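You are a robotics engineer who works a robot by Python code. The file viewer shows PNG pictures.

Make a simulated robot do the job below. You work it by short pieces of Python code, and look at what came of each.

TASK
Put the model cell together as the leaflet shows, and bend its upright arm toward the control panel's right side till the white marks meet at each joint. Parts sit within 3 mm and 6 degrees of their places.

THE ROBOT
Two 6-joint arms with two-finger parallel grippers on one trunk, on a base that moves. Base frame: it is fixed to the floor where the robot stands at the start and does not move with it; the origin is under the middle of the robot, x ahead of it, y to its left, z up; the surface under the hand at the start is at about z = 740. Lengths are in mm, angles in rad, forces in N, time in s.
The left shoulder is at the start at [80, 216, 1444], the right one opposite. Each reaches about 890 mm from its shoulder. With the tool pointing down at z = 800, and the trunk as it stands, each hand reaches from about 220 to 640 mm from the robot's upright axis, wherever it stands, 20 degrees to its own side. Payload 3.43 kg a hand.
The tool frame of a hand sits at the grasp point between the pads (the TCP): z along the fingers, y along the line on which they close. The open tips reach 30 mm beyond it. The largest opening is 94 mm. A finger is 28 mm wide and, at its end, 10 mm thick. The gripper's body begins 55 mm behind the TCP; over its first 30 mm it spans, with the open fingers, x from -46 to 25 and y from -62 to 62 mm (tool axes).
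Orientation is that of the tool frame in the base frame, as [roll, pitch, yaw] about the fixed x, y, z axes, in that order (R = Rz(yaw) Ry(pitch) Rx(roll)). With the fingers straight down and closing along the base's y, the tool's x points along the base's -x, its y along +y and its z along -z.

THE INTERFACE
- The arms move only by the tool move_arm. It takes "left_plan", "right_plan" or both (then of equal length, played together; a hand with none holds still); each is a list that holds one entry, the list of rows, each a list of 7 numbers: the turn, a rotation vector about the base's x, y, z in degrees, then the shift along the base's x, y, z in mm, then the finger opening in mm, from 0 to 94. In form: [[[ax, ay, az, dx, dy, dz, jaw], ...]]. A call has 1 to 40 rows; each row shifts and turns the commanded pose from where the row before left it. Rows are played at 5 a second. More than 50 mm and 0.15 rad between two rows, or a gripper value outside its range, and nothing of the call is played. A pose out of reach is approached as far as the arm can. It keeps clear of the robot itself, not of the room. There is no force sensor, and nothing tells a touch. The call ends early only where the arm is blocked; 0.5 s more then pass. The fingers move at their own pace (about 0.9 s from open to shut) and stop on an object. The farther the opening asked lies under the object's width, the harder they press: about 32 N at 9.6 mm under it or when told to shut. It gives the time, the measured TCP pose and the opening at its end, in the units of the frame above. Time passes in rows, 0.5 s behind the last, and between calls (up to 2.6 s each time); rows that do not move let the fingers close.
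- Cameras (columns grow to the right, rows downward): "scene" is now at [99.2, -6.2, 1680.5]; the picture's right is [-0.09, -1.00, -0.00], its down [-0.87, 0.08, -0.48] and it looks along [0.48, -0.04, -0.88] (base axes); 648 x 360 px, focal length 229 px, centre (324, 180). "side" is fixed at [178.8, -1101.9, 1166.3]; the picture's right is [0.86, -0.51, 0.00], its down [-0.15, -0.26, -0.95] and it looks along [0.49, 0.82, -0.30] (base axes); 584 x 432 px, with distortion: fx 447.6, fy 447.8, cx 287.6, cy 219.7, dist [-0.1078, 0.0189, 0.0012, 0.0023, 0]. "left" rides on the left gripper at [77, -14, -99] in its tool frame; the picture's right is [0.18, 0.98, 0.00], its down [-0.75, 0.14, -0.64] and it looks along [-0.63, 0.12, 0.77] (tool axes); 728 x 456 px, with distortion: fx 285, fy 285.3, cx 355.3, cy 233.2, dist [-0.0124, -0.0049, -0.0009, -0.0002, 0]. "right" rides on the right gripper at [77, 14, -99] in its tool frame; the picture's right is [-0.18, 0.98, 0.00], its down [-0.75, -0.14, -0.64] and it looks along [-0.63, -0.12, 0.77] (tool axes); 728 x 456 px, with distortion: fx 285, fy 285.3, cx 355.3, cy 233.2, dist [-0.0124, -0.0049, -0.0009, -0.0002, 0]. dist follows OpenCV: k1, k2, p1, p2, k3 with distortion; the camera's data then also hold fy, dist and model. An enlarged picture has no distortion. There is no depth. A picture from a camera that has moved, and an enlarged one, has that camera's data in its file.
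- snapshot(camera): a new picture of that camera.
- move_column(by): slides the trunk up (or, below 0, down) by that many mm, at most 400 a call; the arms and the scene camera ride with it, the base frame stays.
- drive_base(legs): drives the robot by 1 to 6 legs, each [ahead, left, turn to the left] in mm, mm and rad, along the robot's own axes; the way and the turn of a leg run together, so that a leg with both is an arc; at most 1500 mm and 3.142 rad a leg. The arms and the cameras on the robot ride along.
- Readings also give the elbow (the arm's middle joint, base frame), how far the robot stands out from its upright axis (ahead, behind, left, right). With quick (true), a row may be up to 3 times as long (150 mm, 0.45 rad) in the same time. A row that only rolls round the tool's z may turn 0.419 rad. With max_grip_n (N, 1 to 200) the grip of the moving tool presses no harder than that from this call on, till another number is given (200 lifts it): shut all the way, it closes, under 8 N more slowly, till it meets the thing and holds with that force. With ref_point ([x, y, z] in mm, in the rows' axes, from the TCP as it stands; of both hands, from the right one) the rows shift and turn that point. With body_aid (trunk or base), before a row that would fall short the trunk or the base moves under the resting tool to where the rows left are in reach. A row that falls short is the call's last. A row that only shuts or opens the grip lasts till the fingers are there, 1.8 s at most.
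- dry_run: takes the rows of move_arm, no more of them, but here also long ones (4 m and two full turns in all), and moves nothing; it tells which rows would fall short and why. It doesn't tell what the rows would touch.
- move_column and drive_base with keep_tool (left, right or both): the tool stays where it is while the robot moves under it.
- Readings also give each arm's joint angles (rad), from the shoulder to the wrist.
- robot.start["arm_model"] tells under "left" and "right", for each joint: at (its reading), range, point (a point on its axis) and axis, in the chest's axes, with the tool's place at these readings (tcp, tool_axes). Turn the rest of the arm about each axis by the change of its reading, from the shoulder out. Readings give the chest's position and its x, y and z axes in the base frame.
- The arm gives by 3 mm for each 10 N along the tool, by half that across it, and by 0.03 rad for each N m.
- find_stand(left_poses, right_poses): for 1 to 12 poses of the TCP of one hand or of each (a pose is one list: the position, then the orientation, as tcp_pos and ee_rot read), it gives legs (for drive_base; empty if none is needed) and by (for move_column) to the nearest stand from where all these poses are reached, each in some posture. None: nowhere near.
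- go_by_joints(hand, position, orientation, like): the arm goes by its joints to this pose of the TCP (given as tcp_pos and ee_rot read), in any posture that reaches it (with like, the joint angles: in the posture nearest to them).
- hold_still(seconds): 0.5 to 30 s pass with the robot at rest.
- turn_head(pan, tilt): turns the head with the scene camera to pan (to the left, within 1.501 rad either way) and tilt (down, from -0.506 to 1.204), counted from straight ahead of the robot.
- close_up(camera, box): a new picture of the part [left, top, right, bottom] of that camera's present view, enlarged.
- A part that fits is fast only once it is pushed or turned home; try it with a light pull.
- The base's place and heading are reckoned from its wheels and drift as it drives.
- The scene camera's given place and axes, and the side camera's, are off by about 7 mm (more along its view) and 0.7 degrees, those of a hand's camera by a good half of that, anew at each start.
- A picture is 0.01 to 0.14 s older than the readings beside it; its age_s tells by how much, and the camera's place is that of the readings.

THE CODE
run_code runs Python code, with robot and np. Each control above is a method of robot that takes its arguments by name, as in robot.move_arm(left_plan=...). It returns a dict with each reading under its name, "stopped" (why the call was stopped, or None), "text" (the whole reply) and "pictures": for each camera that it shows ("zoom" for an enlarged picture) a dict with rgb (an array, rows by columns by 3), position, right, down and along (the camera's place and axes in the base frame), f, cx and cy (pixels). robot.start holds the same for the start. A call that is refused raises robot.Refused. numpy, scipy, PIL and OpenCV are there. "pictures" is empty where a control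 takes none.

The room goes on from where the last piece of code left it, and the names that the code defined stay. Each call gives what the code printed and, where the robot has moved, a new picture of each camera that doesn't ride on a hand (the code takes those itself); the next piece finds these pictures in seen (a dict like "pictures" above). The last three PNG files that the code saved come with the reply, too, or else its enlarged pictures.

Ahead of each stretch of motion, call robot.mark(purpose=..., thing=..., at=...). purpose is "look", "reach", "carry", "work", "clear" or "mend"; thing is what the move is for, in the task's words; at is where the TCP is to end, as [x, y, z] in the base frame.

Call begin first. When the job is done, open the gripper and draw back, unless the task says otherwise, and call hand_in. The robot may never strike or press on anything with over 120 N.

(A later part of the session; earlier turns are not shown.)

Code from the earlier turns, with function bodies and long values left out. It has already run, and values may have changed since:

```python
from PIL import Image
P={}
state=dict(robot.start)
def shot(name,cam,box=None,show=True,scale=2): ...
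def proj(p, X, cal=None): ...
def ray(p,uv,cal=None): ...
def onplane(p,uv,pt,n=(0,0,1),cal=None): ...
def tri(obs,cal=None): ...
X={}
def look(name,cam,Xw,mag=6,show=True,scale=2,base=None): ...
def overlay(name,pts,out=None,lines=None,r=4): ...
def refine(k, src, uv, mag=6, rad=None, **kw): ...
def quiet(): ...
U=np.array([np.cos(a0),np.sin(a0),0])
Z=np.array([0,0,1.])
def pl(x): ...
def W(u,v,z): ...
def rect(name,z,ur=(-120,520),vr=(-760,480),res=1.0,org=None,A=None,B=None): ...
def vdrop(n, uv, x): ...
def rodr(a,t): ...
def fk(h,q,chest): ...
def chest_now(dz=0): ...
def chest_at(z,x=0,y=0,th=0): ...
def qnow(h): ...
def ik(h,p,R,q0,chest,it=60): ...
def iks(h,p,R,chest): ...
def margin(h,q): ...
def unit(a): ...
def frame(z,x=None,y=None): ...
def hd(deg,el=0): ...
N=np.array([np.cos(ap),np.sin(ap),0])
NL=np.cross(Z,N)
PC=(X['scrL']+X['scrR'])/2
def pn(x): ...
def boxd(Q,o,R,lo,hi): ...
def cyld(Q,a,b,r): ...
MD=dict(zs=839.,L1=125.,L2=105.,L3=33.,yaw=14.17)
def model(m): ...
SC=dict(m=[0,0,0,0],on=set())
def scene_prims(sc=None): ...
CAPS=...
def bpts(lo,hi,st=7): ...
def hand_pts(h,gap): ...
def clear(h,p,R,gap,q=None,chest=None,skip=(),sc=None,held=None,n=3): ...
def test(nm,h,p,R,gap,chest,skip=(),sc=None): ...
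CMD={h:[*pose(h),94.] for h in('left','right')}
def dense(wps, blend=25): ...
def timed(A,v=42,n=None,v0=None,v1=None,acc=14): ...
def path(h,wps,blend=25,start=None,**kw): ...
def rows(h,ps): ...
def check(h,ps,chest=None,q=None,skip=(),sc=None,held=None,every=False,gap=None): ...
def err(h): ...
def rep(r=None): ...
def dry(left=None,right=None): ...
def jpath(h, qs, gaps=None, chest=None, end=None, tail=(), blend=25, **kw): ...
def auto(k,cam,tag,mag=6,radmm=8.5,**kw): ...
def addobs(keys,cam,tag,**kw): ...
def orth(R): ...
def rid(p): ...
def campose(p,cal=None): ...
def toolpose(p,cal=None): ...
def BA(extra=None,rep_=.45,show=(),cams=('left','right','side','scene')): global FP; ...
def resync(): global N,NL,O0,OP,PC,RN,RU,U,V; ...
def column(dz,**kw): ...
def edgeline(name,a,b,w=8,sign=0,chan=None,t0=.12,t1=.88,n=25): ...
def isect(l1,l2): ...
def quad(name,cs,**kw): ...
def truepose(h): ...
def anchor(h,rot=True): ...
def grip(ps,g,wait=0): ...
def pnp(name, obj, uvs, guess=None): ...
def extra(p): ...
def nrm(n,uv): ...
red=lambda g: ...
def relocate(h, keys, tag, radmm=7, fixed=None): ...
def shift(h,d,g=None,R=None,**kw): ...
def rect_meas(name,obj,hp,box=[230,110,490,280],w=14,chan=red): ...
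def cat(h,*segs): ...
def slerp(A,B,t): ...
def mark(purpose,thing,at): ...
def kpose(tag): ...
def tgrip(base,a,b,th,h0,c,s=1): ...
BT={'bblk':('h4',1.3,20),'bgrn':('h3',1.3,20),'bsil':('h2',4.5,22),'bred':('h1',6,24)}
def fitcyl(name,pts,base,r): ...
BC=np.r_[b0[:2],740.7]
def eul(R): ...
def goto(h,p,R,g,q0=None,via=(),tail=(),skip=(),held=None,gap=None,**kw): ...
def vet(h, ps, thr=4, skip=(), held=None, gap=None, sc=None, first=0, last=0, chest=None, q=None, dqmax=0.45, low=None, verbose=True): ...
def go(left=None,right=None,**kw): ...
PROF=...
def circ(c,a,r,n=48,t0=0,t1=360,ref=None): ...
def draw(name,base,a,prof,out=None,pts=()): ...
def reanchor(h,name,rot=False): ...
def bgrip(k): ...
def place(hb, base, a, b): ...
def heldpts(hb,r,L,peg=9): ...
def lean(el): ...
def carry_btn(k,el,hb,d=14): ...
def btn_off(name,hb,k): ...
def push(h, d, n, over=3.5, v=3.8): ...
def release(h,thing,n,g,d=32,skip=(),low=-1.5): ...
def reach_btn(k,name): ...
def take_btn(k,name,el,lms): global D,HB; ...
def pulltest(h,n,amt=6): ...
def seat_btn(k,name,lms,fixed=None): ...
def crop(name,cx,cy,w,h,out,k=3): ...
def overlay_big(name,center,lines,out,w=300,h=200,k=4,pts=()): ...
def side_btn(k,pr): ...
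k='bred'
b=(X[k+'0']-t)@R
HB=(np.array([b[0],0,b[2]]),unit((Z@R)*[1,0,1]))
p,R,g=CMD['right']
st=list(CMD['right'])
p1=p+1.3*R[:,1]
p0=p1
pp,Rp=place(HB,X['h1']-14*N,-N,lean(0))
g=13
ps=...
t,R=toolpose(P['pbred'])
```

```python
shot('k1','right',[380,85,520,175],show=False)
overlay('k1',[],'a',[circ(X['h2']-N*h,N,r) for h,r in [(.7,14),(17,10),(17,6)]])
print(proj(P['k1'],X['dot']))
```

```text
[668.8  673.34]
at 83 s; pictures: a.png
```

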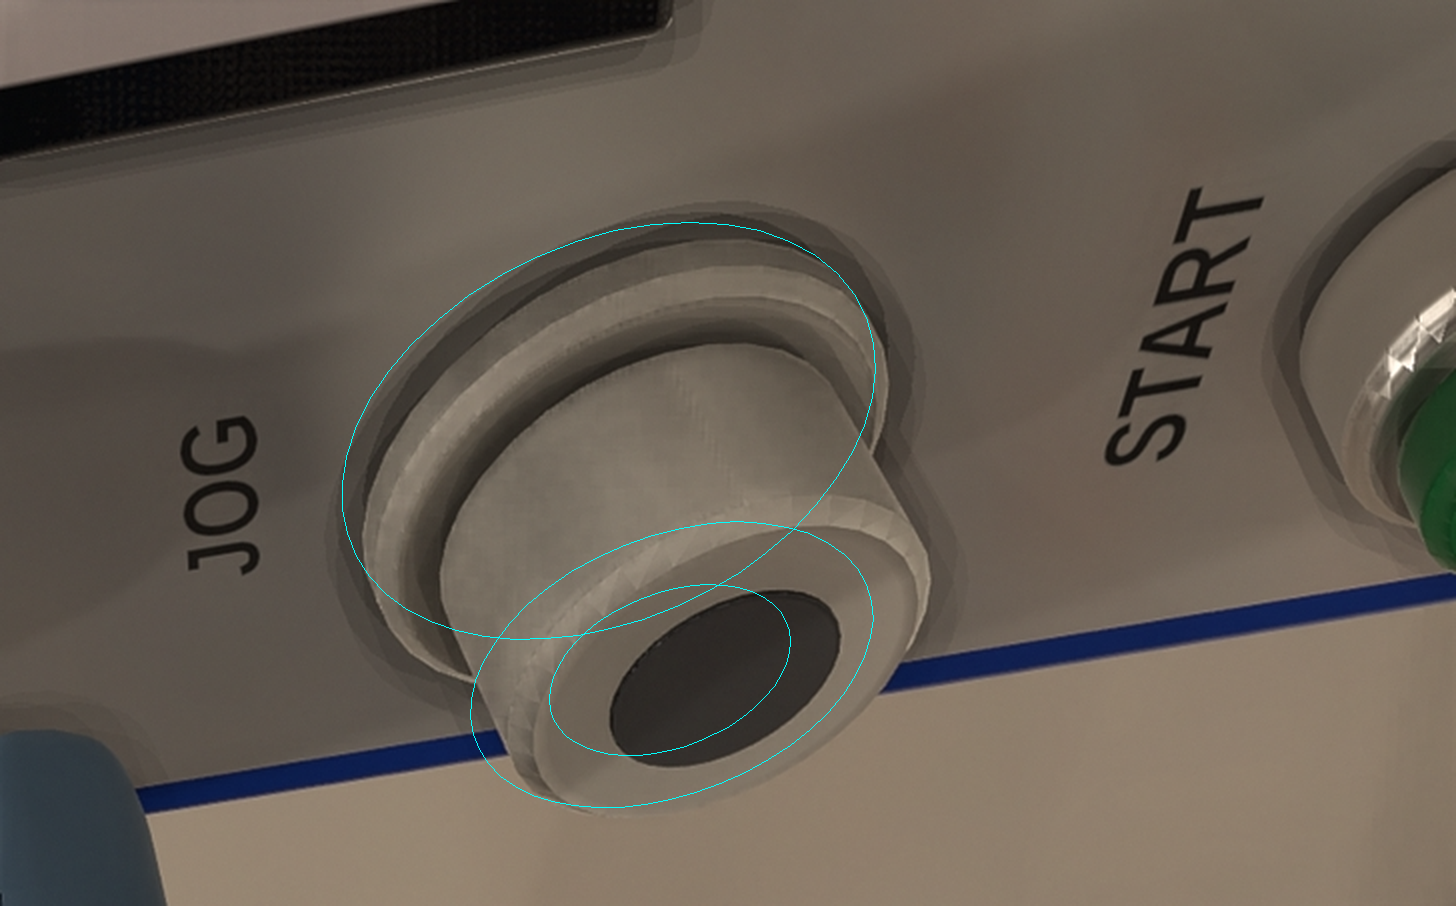

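```python
look('sd','side',X['h3']-8*N+5*Z,6,show=False)
ls=[circ(X[BT[k][0]]-N*h,N,r) for k,pr in{'bblk':[(.7,10),(14.7,7.2)],'bgrn':[(.7,10),(14.7,7.2)],'bsil':[(.7,14),(17,6)]}.items() for h,r in pr]
overlay_big('sd',X['h3']-8*N+5*Z,ls,'a',w=300,h=560,k=2)
shot('k2','right',[470,60,650,173],show=False); overlay('k2',[],'b',ls)
```

```text
at 83 s; pictures: a.png, b.png
```

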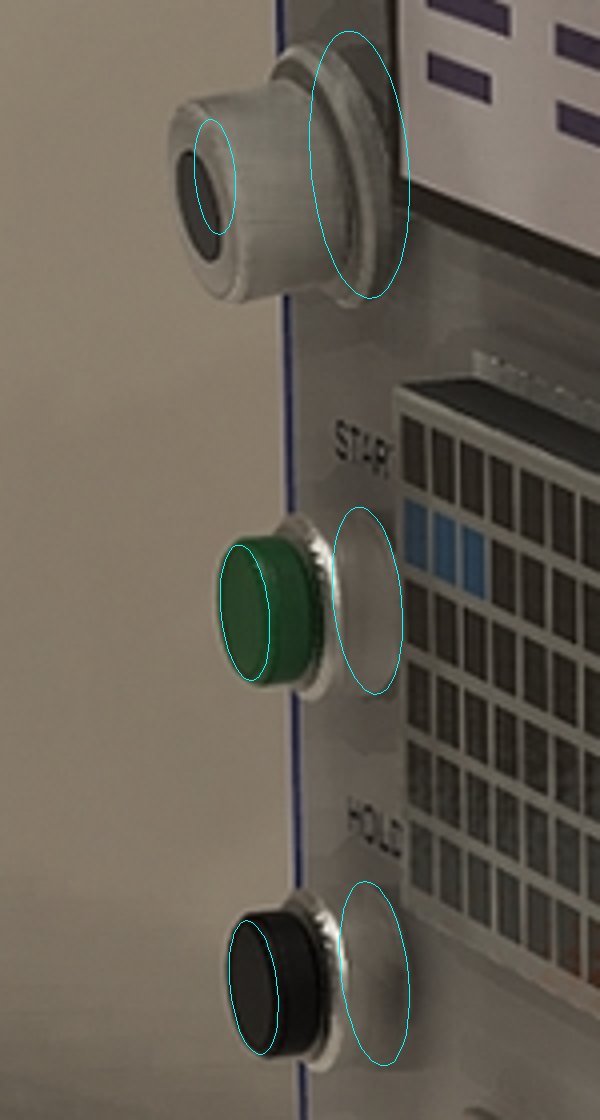

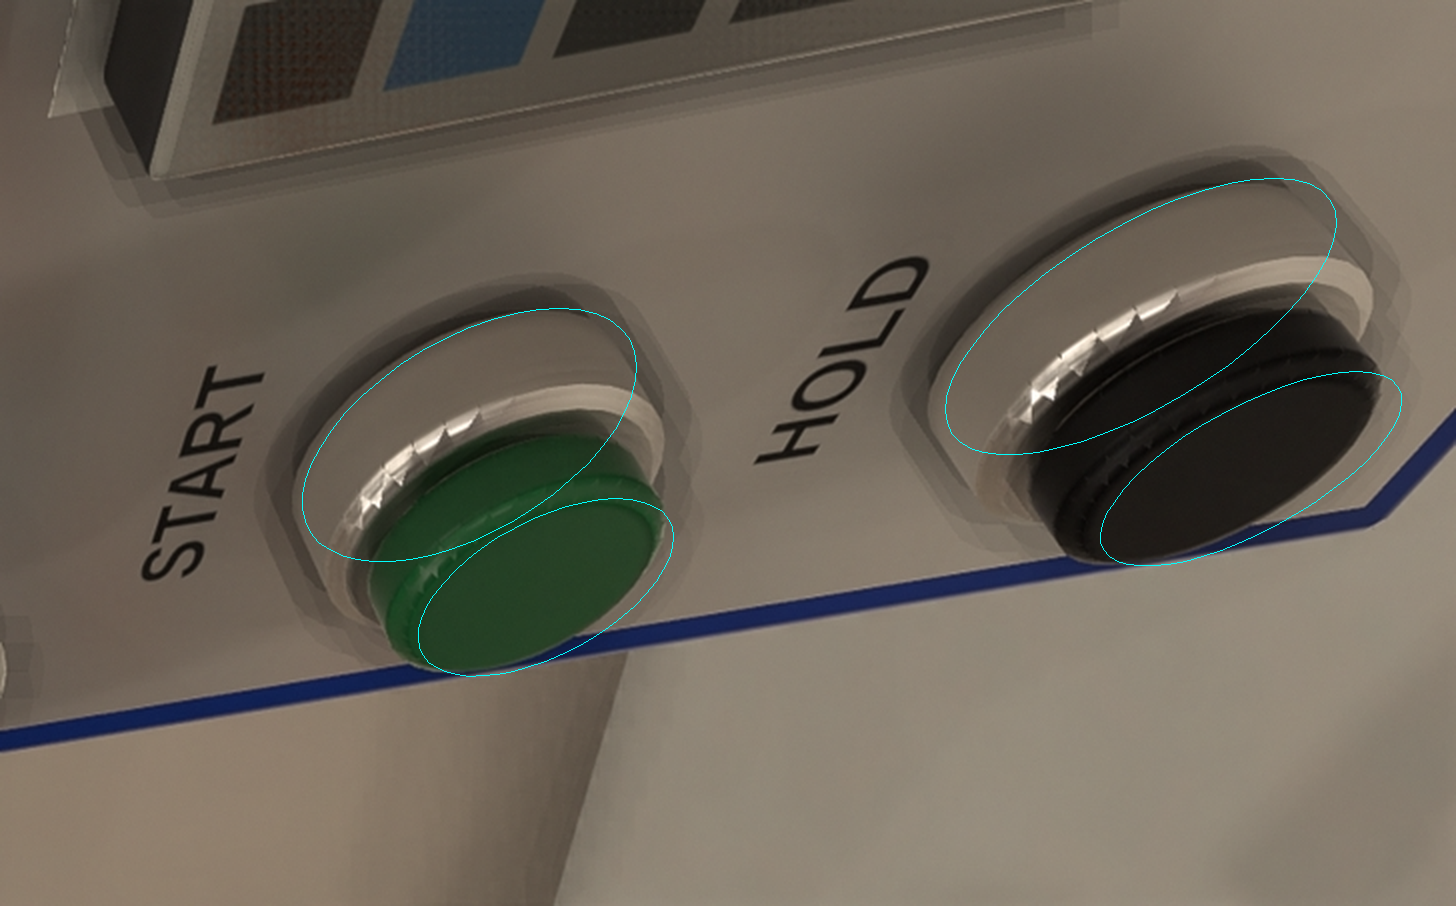

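```python
shot('pb2','right',[200,20,520,221],show=False)
fx=[('swT',('pb2',(630,369))),('swB',('pb2',(1070,284))),('fkTL',('pb2',(1246,237))),('h1',('pbred',(580,177)))]
relocate('right',[],'x',fixed=fx); HB=(HB[0]-.3*HB[1],HB[1]); D=btn_off('pbred',HB,'bred')
e0=err('right')[0]@N; c0_=state['chest position'][0]
mark('work','red button',CMD['right'][0]-D); go(right=push('right',D,N,over=4.5))
over=e0-err('right')[0]@N; print('overpush',over)
shot('sb','right',[200,20,520,221],show=False)
overlay('sb',[X['swT'],X['swB'],X['fkTL']],'a',[circ(X['h1']-N*h,N,r) for h,r in [(.7,14),(18.2,12)]])
look('sd','side',X['h1']-8*N,6,show=False)
overlay_big('sd',X['h1']-8*N,[circ(X['h1']-N*h,N,r) for h,r in [(.7,14),(11.3,12),(18.2,12)]],'b',k=3)
```

```text
reloc [-0.76 -0.81  0.14] [-0.02 -0.01  0.01] res 0.05085069896391219
base off N,NL,Z [-13.86   0.29  -0.68] axis tilt deg [ 0.01 -0.23]
left [513.6 252.2 934.7] err [-0.9  0.2 -0.5] [ 0.01 -0.06  0.06] gap 93.7 q [ 0.06  0.1   2.16 -0.04 -1.78  0.06]
right [ 670.1 -102.1 1017.2] err [-3.28  0.86 -0.27] [-0.15 -0.09  0.04] gap 22.3 q [-0.14  0.14  1.77  0.41 -0.37 -1.96]
chest [-3.4, 1.9, 1297.1] t 84.2 stopped None
overpush 3.4949887643358464
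at 84 s; pictures: scene, side, a.png, b.png
```

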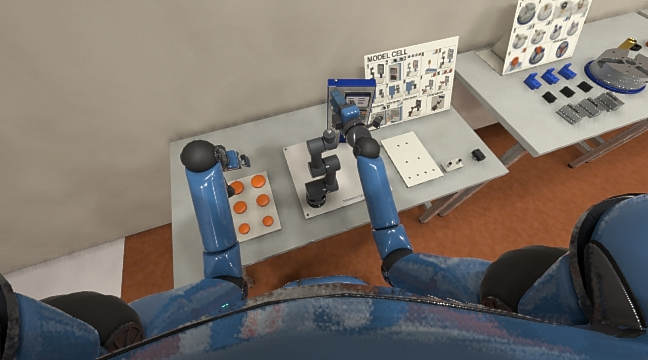

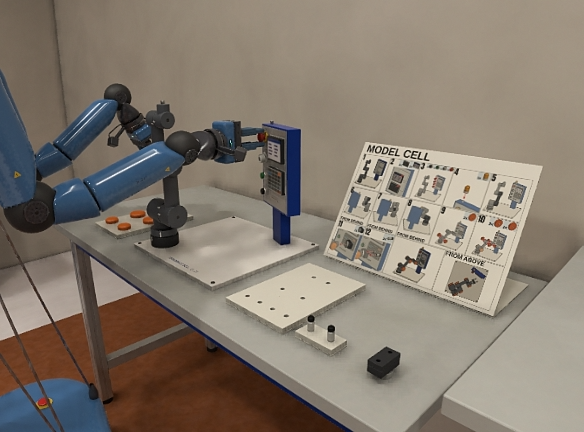

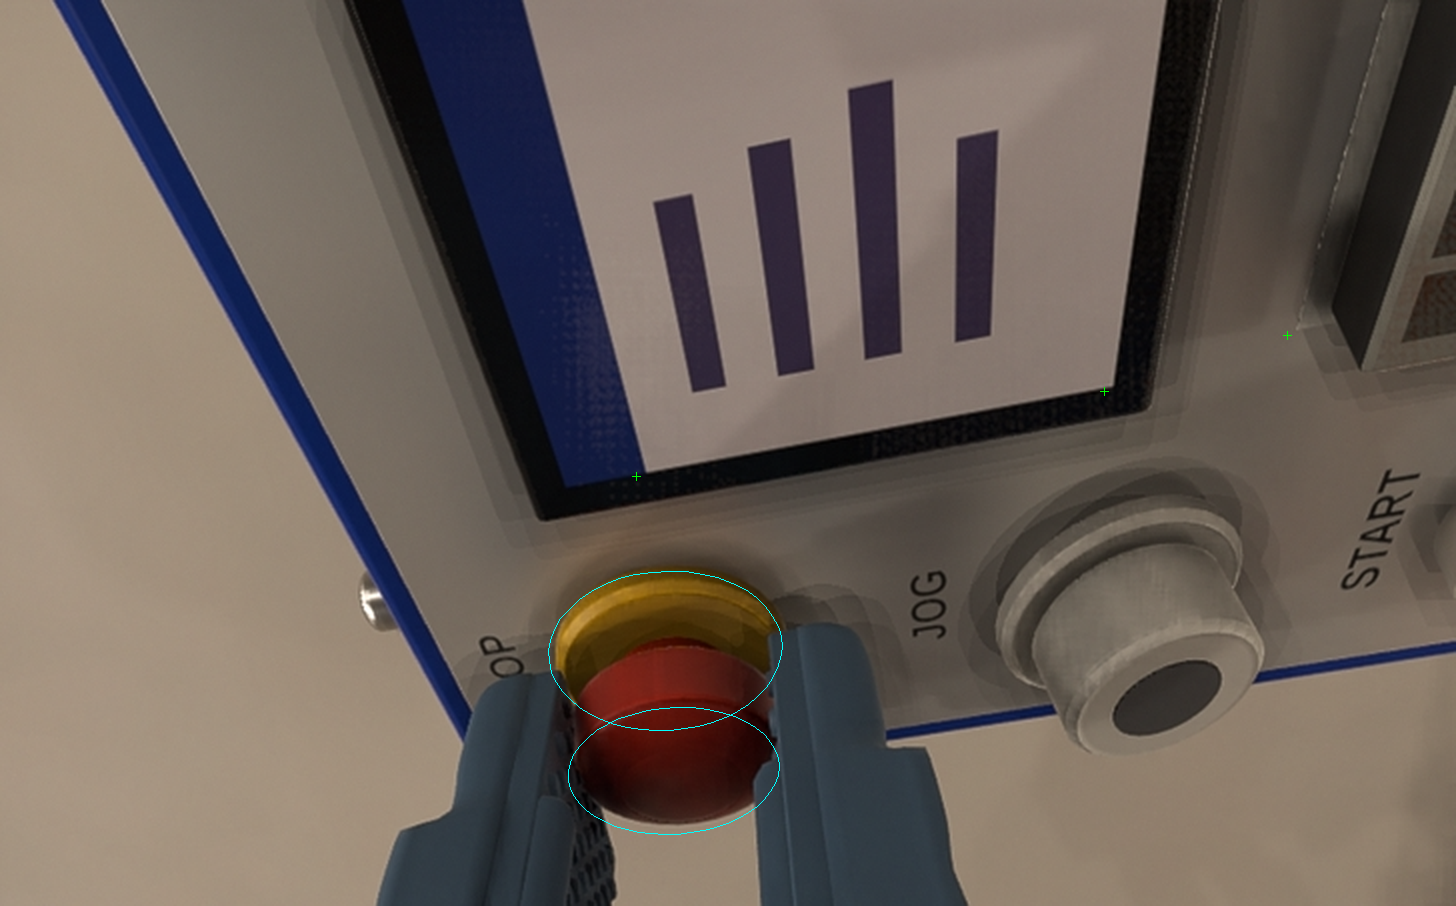

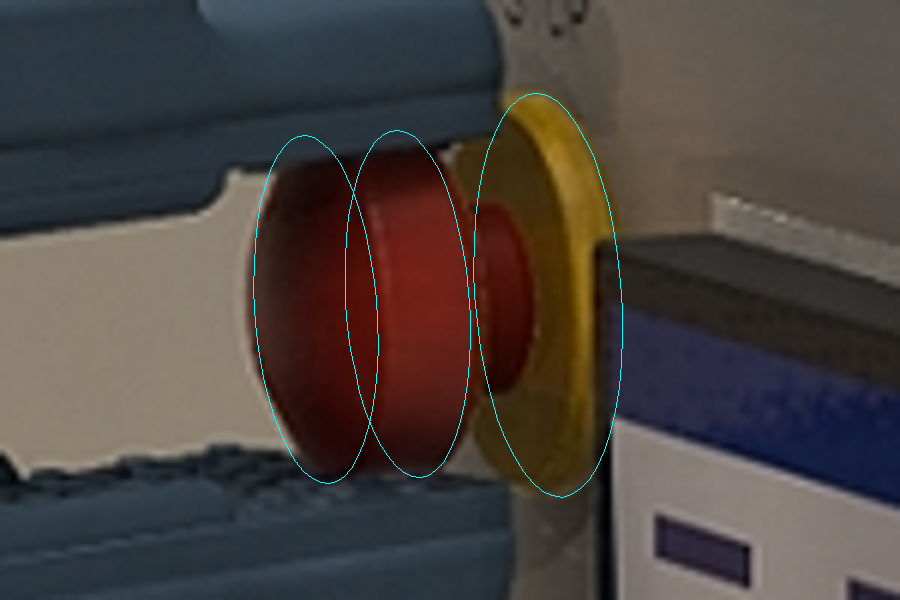

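```python
assert pulltest('right',N,5.8)<1.0
SC['on'].add('bred'); release('right','red button',N,34,d=24,skip=('bred',))
reanchor('right','pbred') if False else None
p0,R1,_=CMD['right']; off=truepose('right')[0]-p0; print('off',off)
edge=np.array([13,0,29.6]); pk=X['h2']-25*N-R1@edge-off
ps=path('right',[(pk-6*N+22*Z,R1,10),(pk,R1,1)],v=18,acc=8,blend=8); ps=grip(ps,1); vet('right',ps,thr=3)
mark('mend','silver knob',pk+8*N); go(right=ps)
look('sd','side',X['h2']-8*N+20*Z,6,show=False)
overlay_big('sd',X['h2']-12*N+20*Z,[circ(X['h1']-N*h,N,r) for h,r in [(.7,14),(18.2,12)]]+[circ(X['h2']-N*h,N,r) for h,r in [(.7,14),(17,6)]],'a',w=400,h=460,k=2)
shot('k3','right',[290,115,431,211],show=False); overlay('k3',[],'b',[circ(X['h2']-N*h,N,r) for h,r in [(.7,14),(17,6)]])
```

```text
left [516.  252.4 934.1] err [ 1.5  0.4 -1.1] [0. 0. 0.] gap 93.7 q [ 0.06  0.1   2.16 -0.04 -1.78  0.06]
right [ 669.8 -101.9 1017.2] err [ 2.19  0.46 -0.27] [-0.21 -0.29 -0.01] gap 22.3 q [-0.14  0.13  1.78  0.41 -0.37 -1.96]
chest [-0.0, 1.2, 1298.3] t 84.9 stopped None
part followed the pull by 0.32
right 3 rows; ik err 0.0 margin 0.7 min|j6| 0.37 max dq 0.04 q end [-0.15  0.07  1.87  0.35 -0.38 -1.89] [(7.5, 0, ('fing', 'panel')), (10.7, 0, ('fing', 'bsil')), (21.6, 0, ('fing', 'beacon')), (22.1, 0, ('fing', 'screen'))]
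left [515.5 252.  934.4] err [ 1.   0.  -0.8] [0. 0. 0.] gap 93.7 q [ 0.06  0.1   2.16 -0.04 -1.78  0.06]
right [ 644.2  -99.9 1016.8] err [ 0.46  0.   -0.67] [-0.21 -0.11 -0.01] gap 33.7 q [-0.15  0.07  1.86  0.36 -0.38 -1.91]
chest [-1.4, 1.6, 1297.9] t 86.5 stopped None
off [ 0.5  -0.4  -0.53]
right 6 rows; ik err 0.0 margin 0.72 min|j6| 0.23 max dq 0.07 q end [-0.16  0.07  1.7   0.53 -0.23 -2.09] [(7.8, 4, ('fing', 'bsil')), (10.2, 2, ('fing', 'bred')), (21.3, 3, ('wrist', 'mel')), (22.7, 4, ('fore', 'mel'))]
left [514.1 252.5 935.6] err [-0.4  0.5  0.4] [0.05 0.01 0.03] gap 93.7 q [ 0.06  0.1   2.16 -0.04 -1.78  0.06]
right [653.3 -95.1 965. ] err [ 2.27 -0.83 -1.34] [-0.12 -0.2   0.1 ] gap 0.2 q [-0.16  0.07  1.7   0.56 -0.23 -2.12]
chest [-1.5, 1.5, 1297.9] t 87.8 stopped None
at 88 s; pictures: scene, side, a.png, b.png
```

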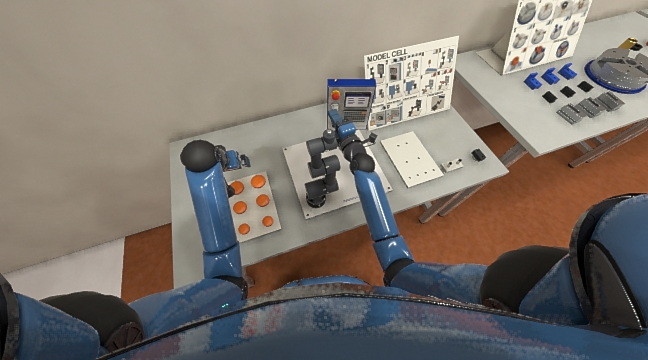

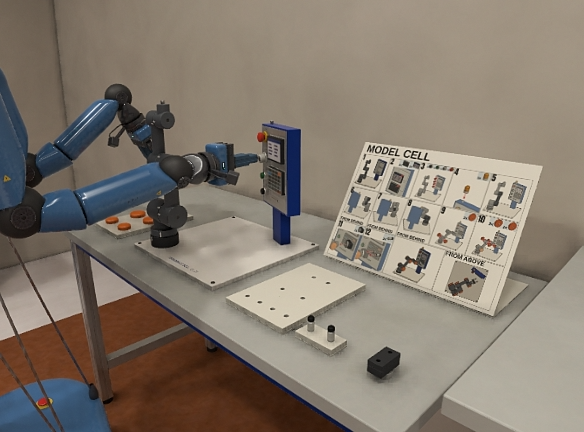

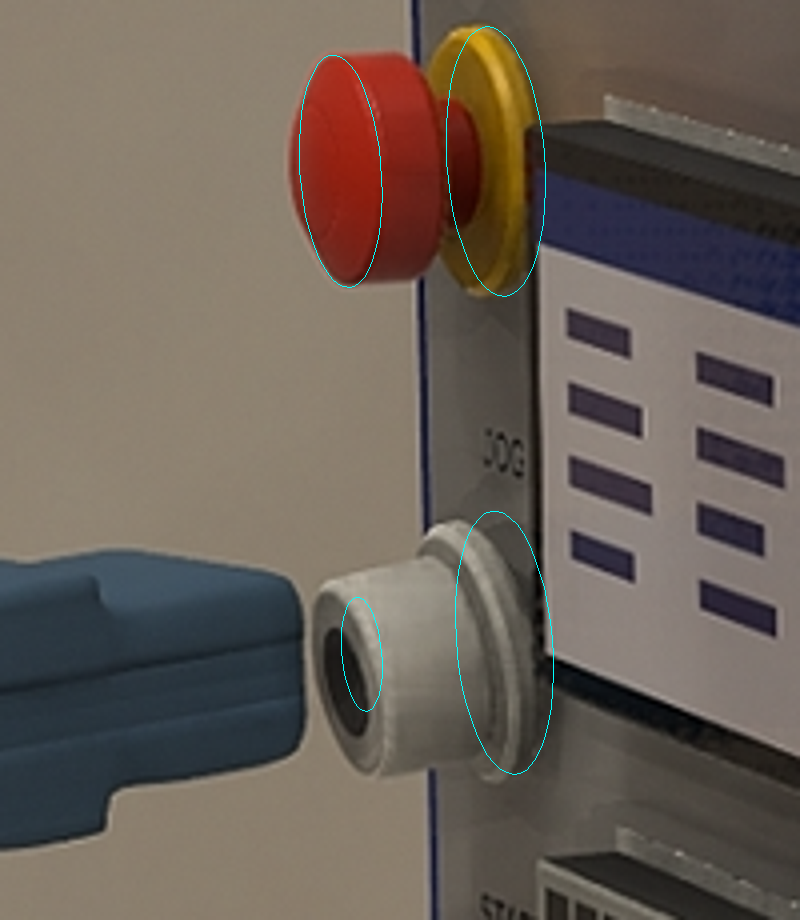

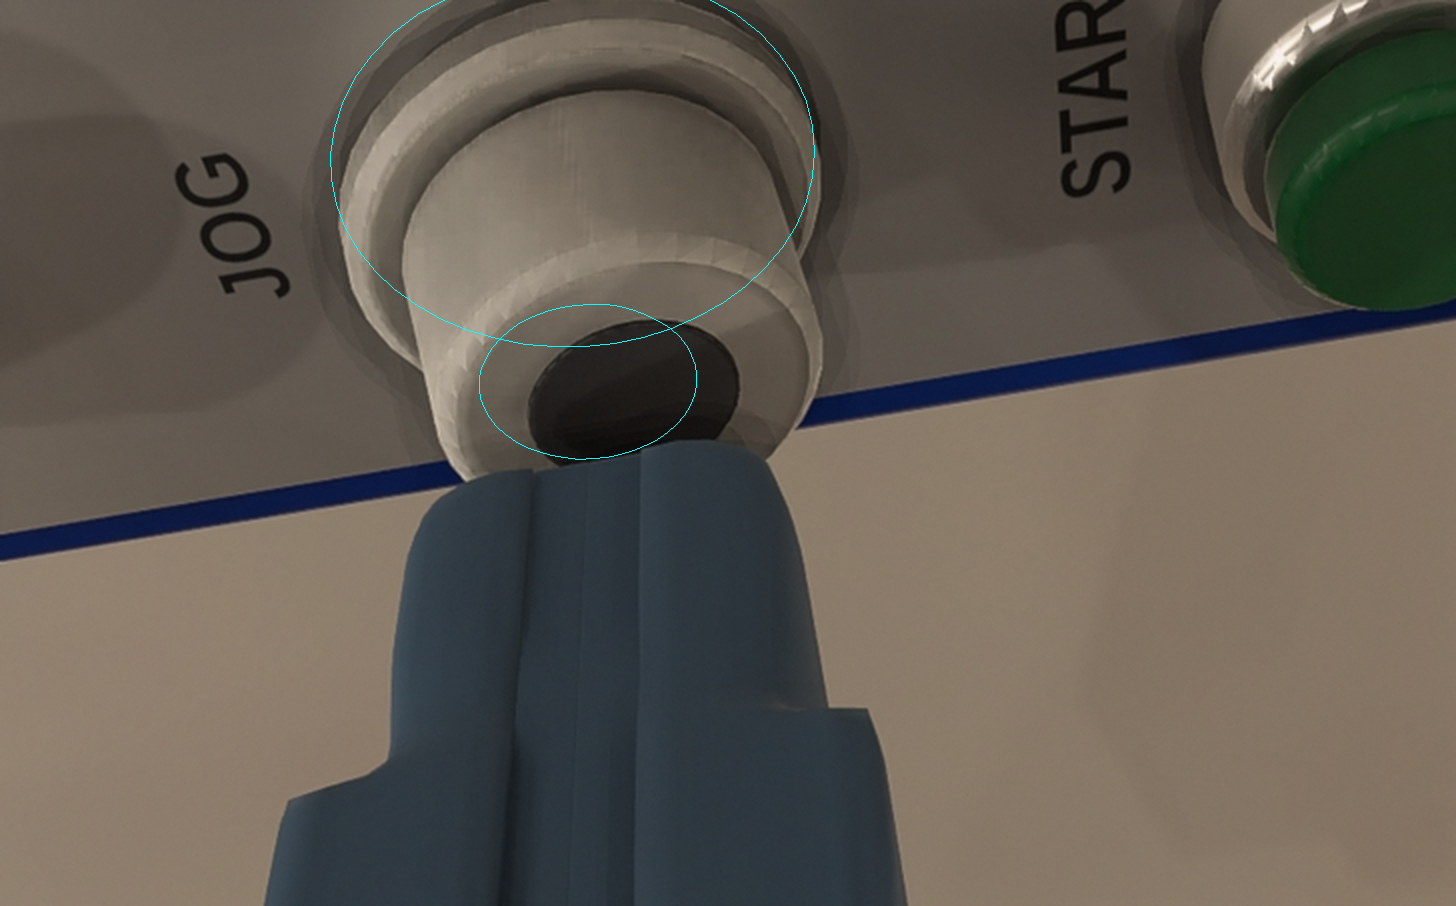

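```python
p0,R1,g=CMD['right']
ps=[(p0+2.5*N-1.2*Z,R1,g),(p0+4.5*N-.8*Z,R1,g),(p0+6.5*N+.6*Z,R1,g),(p0+9*N+.8*Z,R1,g),(p0+11.8*N+.8*Z,R1,g)]
go(right=ps)
look('sd','side',X['h2']-8*N+20*Z,6,show=False)
overlay_big('sd',X['h2']-12*N,[circ(X['h2']-N*h,N,r) for h,r in [(.7,14),(17,10)]],'a',k=3)
```

```text
left [514.  251.9 935.4] err [-0.5 -0.1  0.2] [-0.03 -0.12 -0.03] gap 93.7 q [ 0.06  0.1   2.16 -0.04 -1.78  0.06]
right [658.9 -95.9 968.2] err [-3.86 -0.42  1.06] [-0.14 -0.33  0.1 ] gap 0.2 q [-0.15  0.09  1.67  0.59 -0.23 -2.15]
chest [-2.1, 1.4, 1297.1] t 89.1 stopped None
at 89 s; pictures: scene, side, a.png
```

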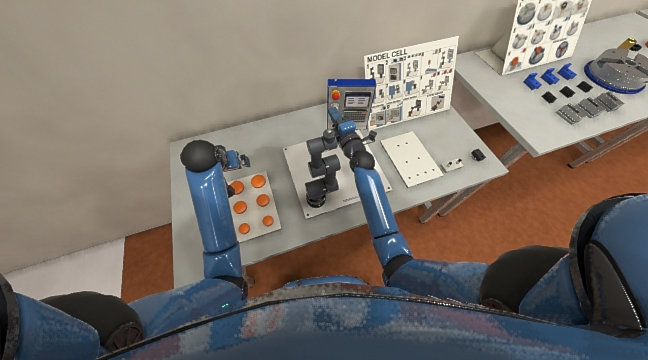

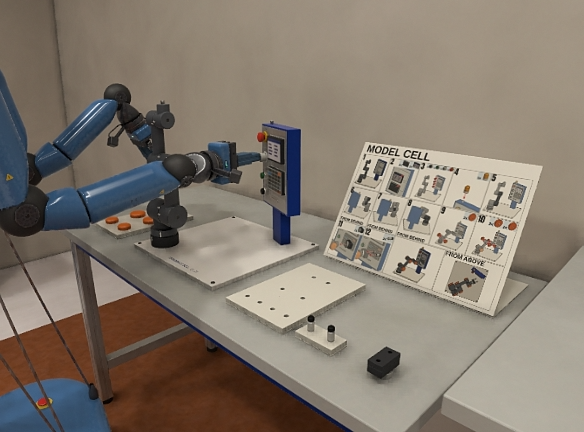

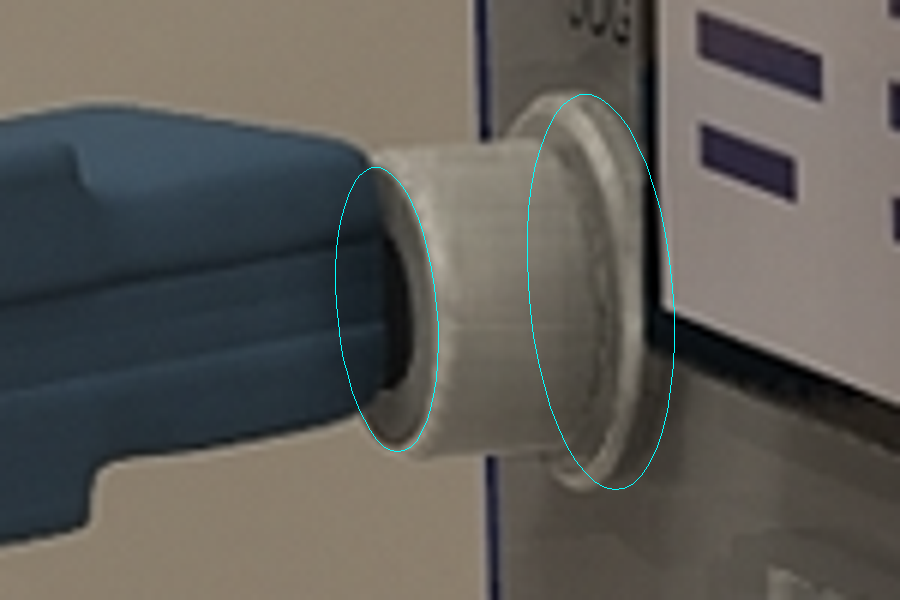

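```python
MB=W(47.5,-46.5,0); MD['zs']=840.; MD['yaw']=14.11
FIN=[-45,30,75,-15]
def best(h,p,R,ch,gap,sc,skip=()):
    out=[]
    for q0 in([0,.3,1.4,0,-1,0],[0,.3,1.4,1.5,-1,2],[0,.3,1.4,-1.5,-1,-2],[0,.3,1.4,1.5,-1,-1],[0,.3,1.4,-1.5,-1,1],[0,.3,1.4,-2,1,0],[0,.3,1.4,2,1,0]):
        q,e=ik(h,p,R,q0,ch,30)
        if e<.5: out.append((margin(h,q).min(),q))
    if not out: return None
    m,q=max(out,key=lambda a:a[0]); c=[x for x in clear(h,p,R,gap,q,ch,skip,sc,n=30) if x[1]!='fing'][0]
    return round(m,2),np.round(q,1).tolist(),c
base_on=SC['on']|{'beacon'}
def S_(m,*on): return dict(m=m,on=base_on|set(on))
def lgrip(m): g=model(m); return g['W']+10.5*g['l'],frame(-g['l'],x=-g['e2'])
def rgrip(m,ob=44):
    g=model(m); z=np.cos(np.radians(ob))*g['l']+np.sin(np.radians(ob))*g['e3']; up=np.cross(g['e3'],g['l']); R=frame(z,x=np.cross(up,z))
    return g['W']-40*g['l']-R@np.array([8,0,30.]),R
g=model(FIN); d_,l_=g['d'],g['l']
POSES=[('L5a','left',*lgrip([0,0,0,0]),40,S_([0,0,0,0])),('L5b','left',*lgrip([0,30,0,0]),40,S_([0,30,0,0])),('L6','left',*lgrip([0,30,75,0]),40,S_([0,30,75,0])),
('R7','right',*rgrip([0,30,75,0]),40,S_([0,30,75,0])),('R7b','right',*rgrip([0,30,75,-15]),40,S_([0,30,75,-15])),('R8','right',*rgrip(FIN),40,S_(FIN))]
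FACE=lambda g:{'SL':g['S']+28*g['l'],'SR':g['S']-75.5*g['l'],'EL':g['E']+11*g['l'],'ER':g['E']-76*g['l'],'WL':g['W']+9*g['l'],'WR':g['W']-62*g['l']}
for k in'SEW':
    u,v,r=CAPS[k+'2']; POSES.append((k+'2pick','left',*tgrip(W(u,v,753),Z,-U,22,1.3,4.5),2*r+10,S_(FIN)))
    POSES.append((k+'Lput','left',*tgrip(FACE(g)[k+'L'],l_,unit(-d_+.5*Z),22,1.3,4.5),2*r+10,S_(FIN)))
    u,v,r=CAPS[k+'1']; POSES.append((k+'1pick','right',*tgrip(W(u,v,753),Z,hd(-140),22,1.3,4.5),2*r+10,S_(FIN)))
    POSES.append((k+'Rput','right',*tgrip(FACE(g)[k+'R'],-l_,unit(-d_+.5*Z),22,1.3,4.5),2*r+10,S_(FIN)))
POSES.append(('blkpick','right',*tgrip(W(10.5,-740,741),Z,-U,55,12,0,-1),36,S_(FIN)))
POSES.append(('blkput','right',*tgrip(g['F'],d_,-l_,55,12,0,-1),36,S_(FIN)))
POSES.append(('pinpick','right',*tgrip(W(9,-639,753),Z,-U,55,3,0,-1),24,S_(FIN)))
POSES.append(('pinput','right',*tgrip(g['F']+30*d_+14.5*l_,d_,-l_,55,3,0,-1),24,S_(FIN,'block')))
for zc in(1200,1300):
    print('chest',zc)
    for nm,h,p,R,gp,sc in POSES: print(' ',nm,best(h,p,R,chest_at(zc),gp,sc))
```

```text
chest 1200
  L5a (np.float64(0.27), [-0.0, 0.2, 2.3, 1.3, -1.4, -0.7], (56.5, 'body', 'mwr'))
  L5b (np.float64(0.61), [0.0, 0.4, 1.9, 1.4, -1.4, -0.4], (56.5, 'body', 'mwr'))
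  L6 (np.float64(0.63), [0.1, 0.4, 1.5, 1.5, -1.4, 0.5], (49.0, 'elbow', 'W2'))
  R7 (np.float64(0.8), [-0.0, 0.3, 1.7, 1.2, -1.2, 0.7], (5.8, 'cam', 'mel'))
  R7b (np.float64(0.91), [-0.0, 0.2, 1.7, 1.4, -1.1, 0.4], (8.3, 'cam', 'mel'))
  R8 (np.float64(0.41), [-0.1, -0.2, 2.2, 0.5, -0.4, 1.1], (8.3, 'cam', 'mel'))
  S2pick (np.float64(0.28), [0.1, 0.1, 2.0, -0.0, -1.7, 0.1], (65.3, 'elbow', 'table'))
  SLput (np.float64(0.16), [0.1, 0.2, 1.5, -1.7, 1.8, -2.6], (30.8, 'elbow', 'W2'))
  S1pick (np.float64(0.54), [-0.7, 0.6, 1.2, -0.0, -1.5, 0.0], (56.4, 'elbow', 'msh'))
  SRput (np.float64(0.32), [0.1, -0.6, 2.2, -1.9, 0.8, -2.4], (44.3, 'body', 'table'))
  E2pick (np.float64(0.24), [0.1, -0.1, 2.2, -0.1, -1.8, 0.1], (68.5, 'body', 'W2'))
  ELput (np.float64(0.23), [-0.0, 0.4, 1.6, -1.7, 1.8, -2.3], (74.8, 'body', 'msh'))
  E1pick (np.float64(0.4), [-0.8, 0.4, 1.6, -0.0, -1.6, 0.1], (67.0, 'body', 'W1'))
  ERput (np.float64(0.13), [0.2, -0.3, 2.4, -2.1, 1.1, -1.9], (79.2, 'body', 'mel'))
  W2pick (np.float64(0.13), [0.1, -0.3, 2.4, -0.1, -1.7, 0.2], (72.2, 'body', 'W2'))
  WLput (np.float64(0.34), [-0.1, 0.7, 1.0, -1.7, 1.7, -2.6], (68.0, 'body', 'panel'))
  W1pick (np.float64(0.3), [-0.9, 0.2, 1.9, -0.1, -1.7, 0.2], (72.2, 'body', 'W1'))
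  WRput (np.float64(0.46), [0.3, -0.0, 2.1, -2.0, 1.1, -2.0], (68.8, 'cam', 'mel'))
  blkpick None
  blkput (np.float64(0.06), [0.3, 0.7, 0.8, -1.6, 1.9, 0.0], (33.7, 'cam', 'panel'))
  pinpick (np.float64(0.66), [0.9, 0.5, 1.2, 0.9, -1.3, 1.9], (42.3, 'body', 'table'))
  pinput (np.float64(0.08), [0.3, 0.9, 0.6, -1.6, 1.9, -0.1], (15.4, 'body', 'panel'))
chest 1300
  L5a (np.float64(0.44), [-0.0, -0.0, 2.1, 1.4, -1.3, -1.0], (56.5, 'body', 'mwr'))
  L5b (np.float64(0.64), [0.0, 0.2, 1.7, 1.5, -1.4, -0.7], (56.5, 'body', 'mwr'))
  L6 (np.float64(0.63), [0.1, 0.4, 1.1, 1.6, -1.4, 0.2], (56.5, 'body', 'mwr'))
  R7 (np.float64(0.9), [-0.0, 0.2, 1.5, 1.3, -1.1, 0.4], (5.8, 'cam', 'mel'))
  R7b (np.float64(0.96), [-0.0, 0.2, 1.4, 1.6, -1.0, 0.0], (8.3, 'cam', 'mel'))
  R8 (np.float64(0.7), [-0.1, -0.2, 1.9, 1.3, -0.2, 0.3], (8.3, 'cam', 'mel'))
  S2pick (np.float64(0.59), [0.1, 0.1, 1.7, -0.0, -1.4, 0.1], (67.7, 'body', 'E2'))
  SLput (np.float64(0.21), [0.1, 0.3, 1.1, 1.4, -1.8, 0.2], (40.4, 'body', 'ctray'))
  S1pick (np.float64(0.85), [-0.7, 0.6, 0.9, -0.0, -1.2, 0.0], (66.6, 'body', 'E1'))
  SRput (np.float64(0.64), [0.1, -0.5, 1.9, 1.5, -0.8, 0.4], (44.3, 'body', 'table'))
  E2pick (np.float64(0.57), [0.1, -0.2, 2.0, -0.1, -1.4, 0.1], (68.5, 'body', 'W2'))
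  ELput (np.float64(0.26), [-0.0, 0.4, 1.3, -1.7, 1.7, -2.6], (74.8, 'body', 'msh'))
  E1pick (np.float64(0.69), [-0.8, 0.4, 1.3, -0.0, -1.3, 0.1], (67.0, 'body', 'W1'))
  ERput (np.float64(0.39), [0.2, -0.4, 2.2, -1.9, 1.0, -2.3], (79.2, 'body', 'mel'))
  W2pick (np.float64(0.4), [0.1, -0.4, 2.2, -0.1, -1.4, 0.2], (72.2, 'body', 'W2'))
  WLput (np.float64(0.41), [-0.1, 0.8, 0.6, 1.4, -1.6, 0.2], (68.0, 'body', 'panel'))
  W1pick (np.float64(0.6), [-0.9, 0.2, 1.6, -0.1, -1.4, 0.2], (72.2, 'body', 'W1'))
  WRput (np.float64(0.71), [0.3, -0.1, 1.9, 1.3, -1.0, 0.8], (68.8, 'cam', 'mel'))
  blkpick None
  blkput None
  pinpick (np.float64(0.77), [0.9, 0.5, 0.8, 1.0, -1.1, 1.6], (42.3, 'body', 'table'))
  pinput None
at 89 s; pictures: none, as the robot has not moved
```

```python
p0,R1,g=CMD['right']
ps=path('right',[(p0-25*N,R1,g),(p0-55*N-70*NL+60*Z,R1,g)],v=35,acc=12,blend=10); vet('right',ps,skip=('bsil',),first=1)
mark('clear','silver knob',ps[-1][0]); go(right=ps)
look('sd','side',X['h2']-8*N-20*Z,4.5,show=False)
ls=[circ(X[BT[k][0]]-N*h,N,r) for k,pr in{'bblk':[(14.7,7.2)],'bgrn':[(14.7,7.2)],'bsil':[(.7,14),(17,6)],'bred':[(.7,14)]}.items() for h,r in pr]
overlay('sd',[],'a',ls)
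def sim_drive(leg,n=8,sc=None):
    a,l,t=leg; c0,R0_=chest_now(); out=[]
    for s in np.linspace(0,1,n):
        tt=t*s; d=rodr(Z,tt/2)@R0_@np.array([a,l,0])*s*(np.sinc(tt/2/np.pi)); Rz=rodr(Z,tt); ch=(c0+d,Rz@R0_); row=[]
        for h in('left','right'):
            q=qnow(h); p,R,_,_=fk(h,q,ch); row.append(clear(h,p,R,state[h+'_finger_gap'],q,ch,sc=sc,n=1)[0])
        print(round(s,2),ch[0],row)
    return ch
chB=sim_drive([56,66,-.49])
```

```text
right 6 rows; ik err 0.0 margin 0.54 min|j6| 0.24 max dq 0.1 q end [ 0.01 -0.05  2.03  0.64 -0.5  -2.15] [(19.7, 1, ('body', 'mel')), (21.1, 0, ('wrist', 'mel')), (22.5, 0, ('fore', 'mel')), (23.8, 0, ('flange', 'mel'))]
left [515.7 251.7 933.8] err [ 1.2 -0.3 -1.4] [-0.01  0.06  0.  ] gap 93.7 q [ 0.06  0.1   2.16 -0.04 -1.78  0.06]
right [ 601.  -160.  1026.5] err [ 0.12 -0.53 -0.64] [-0.12 -0.2   0.1 ] gap 0.2 q [ 0.01 -0.05  2.03  0.65 -0.5  -2.17]
chest [-1.0, 1.2, 1297.4] t 90.8 stopped None
0.0 [  -1.     1.2 1297.4] [(140.2, 'fing', 'S1'), (59.2, 'fing', 'screen')]
0.14 [   7.31   10.35 1297.4 ] [(140.2, 'fing', 'S2'), (60.4, 'fing', 'screen')]
0.29 [  16.24   18.9  1297.4 ] [(128.9, 'fing', 'mel'), (68.6, 'fing', 'screen')]
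0.43 [  25.75   26.8  1297.39] [(110.7, 'body', 'mel'), (82.1, 'fing', 'screen')]
0.57 [  35.79   34.02 1297.39] [(94.8, 'body', 'mel'), (105.6, 'fing', 'screen')]
0.71 [  46.3    40.52 1297.39] [(79.0, 'fore', 'mwr'), (132.4, 'fing', 'panel')]
0.86 [  57.25   46.27 1297.39] [(57.5, 'fore', 'mwr'), (163.1, 'fing', 'panel')]
1.0 [  68.57   51.23 1297.38] [(38.2, 'fore', 'mwr'), (195.8, 'fing', 'panel')]
at 91 s; pictures: scene, side, a.png
```

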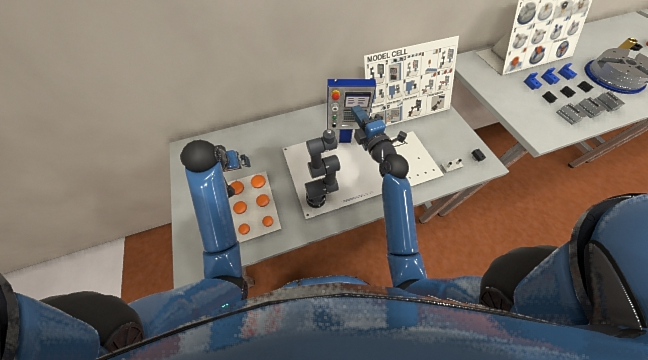

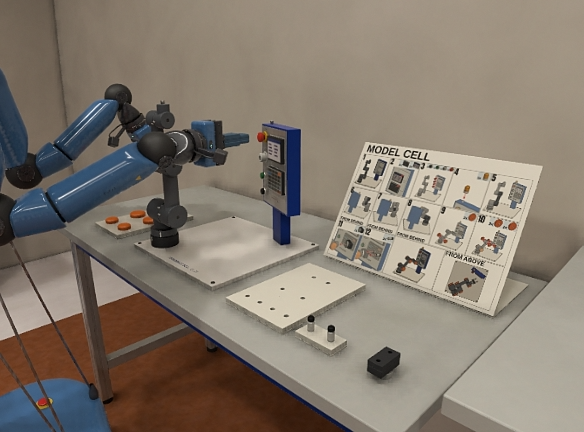

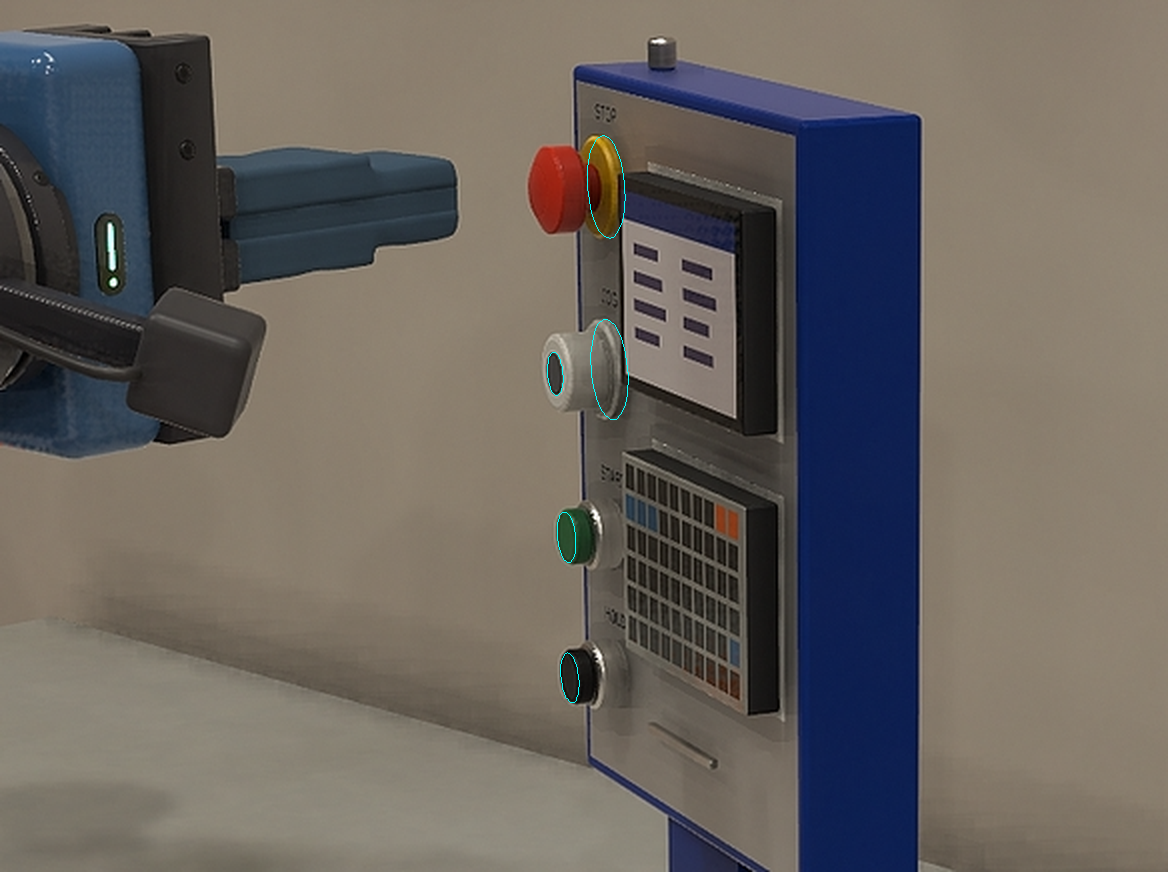

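```python
print('foot',tri([('s10',(390,675)),('r25',(1050,380))]))
c,d1=ray(P['s10'],(390,680)); _,d2=ray(P['s10'],(40,0)); n1=np.cross(d1,d2)
for uv in[(1050,382),(1085,462),(1205,800)]: print('wire1',onplane('r25',uv,c,n1))
c,d1=ray(P['s10'],(285,872)); _,d2=ray(P['s10'],(0,190)); n2=np.cross(d1,d2)
for uv in[(1030,278),(1180,475),(1400,790)]: print('wire2',onplane('r25',uv,c,n2))
for uv in[(1022,292),(1150,530),(1340,870)]: print('wire2b',onplane('r25',uv,c,n2))
print('rear foot',onplane('r25',(1222,268),300),'mast',[onplane('r25',uv,np.zeros(3),U) for uv in[(1060,330),(1160,290),(1170,620),(1300,530)]])
# the left arm at the new stand
for hdg in(-58,-62):
  for zc in(1130,1160):
    z=hd(hdg,-32); R=frame(z,x=Z); p=BC+Z*19-z*19; ch=(np.r_[chB[0][:2],zc],chB[1])
    q,e=ik('left',p,R,[.1,.9,.6,.8,-.8,2.1],ch); print(hdg,zc,np.round(q,2),round(e,1),clear('left',p,R,40,q,ch,(('fing','table'),),n=4))
```

```text
foot (array([ 210.83, -237.24,  580.15]), array([16.21, 16.21]))
wire1 [ 201.75 -217.81  588.06]
wire1 [ 183.12 -198.34  658.94]
wire1 [110.25 -99.24 923.19]
wire2 [ 133.21 -174.72  413.6 ]
wire2 [ 103.38 -202.14  675.99]
wire2 [  74.81 -222.01  919.49]
wire2b [ 129.81 -152.98  412.79]
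wire2b [  89.57 -136.26  700.44]
wire2b [  53.75 -136.35  974.97]
rear foot [-248.26  -93.06  300.  ] mast [array([ 16.08, -63.96, 389.74]), array([  58.65, -233.25,  490.  ]), array([  7.38, -29.35, 763.91]), array([  58.68, -233.36,  741.68])]
-58 1130 [ 0.13  0.84  0.73  0.77 -0.83  2.18] 0.0 [(23.6, 'body', 'table'), (39.8, 'fore', 'panel'), (42.0, 'upper', 'msh'), (42.7, 'upper', 'mel')]
-58 1160 [ 0.13  0.87  0.57  0.87 -0.74  2.04] 0.0 [(23.6, 'body', 'table'), (37.3, 'upper', 'mel'), (39.7, 'fore', 'panel'), (43.4, 'body', 'wall')]
-62 1130 [ 0.15  0.89  0.63  0.85 -0.86  2.05] 0.0 [(23.6, 'body', 'table'), (39.0, 'body', 'wall'), (43.4, 'upper', 'mel'), (48.8, 'fore', 'panel')]
-62 1160 [ 0.15  0.96  0.4   0.98 -0.76  1.87] 0.0 [(23.6, 'body', 'table'), (39.0, 'body', 'wall'), (46.4, 'upper', 'mel'), (48.8, 'fore', 'panel')]
at 91 s; pictures: none, as the robot has not moved
```

```python
ls=[]
for y in(0,60,120,180):
    a=onplane('s10',(390,680),np.array([0,y,0]),(0,1,0)); b=onplane('s10',(40,0),np.array([0,y,0]),(0,1,0)); ls.append(np.linspace(a,b,12))
overlay('r25',{f'y{y}':l[0] for y,l in zip((0,60,120,180),ls)},'a',ls); Image.open('a.png').crop((800,50,1456,912)).save('a.png')
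```

```text
at 91 s; pictures: a.png
```

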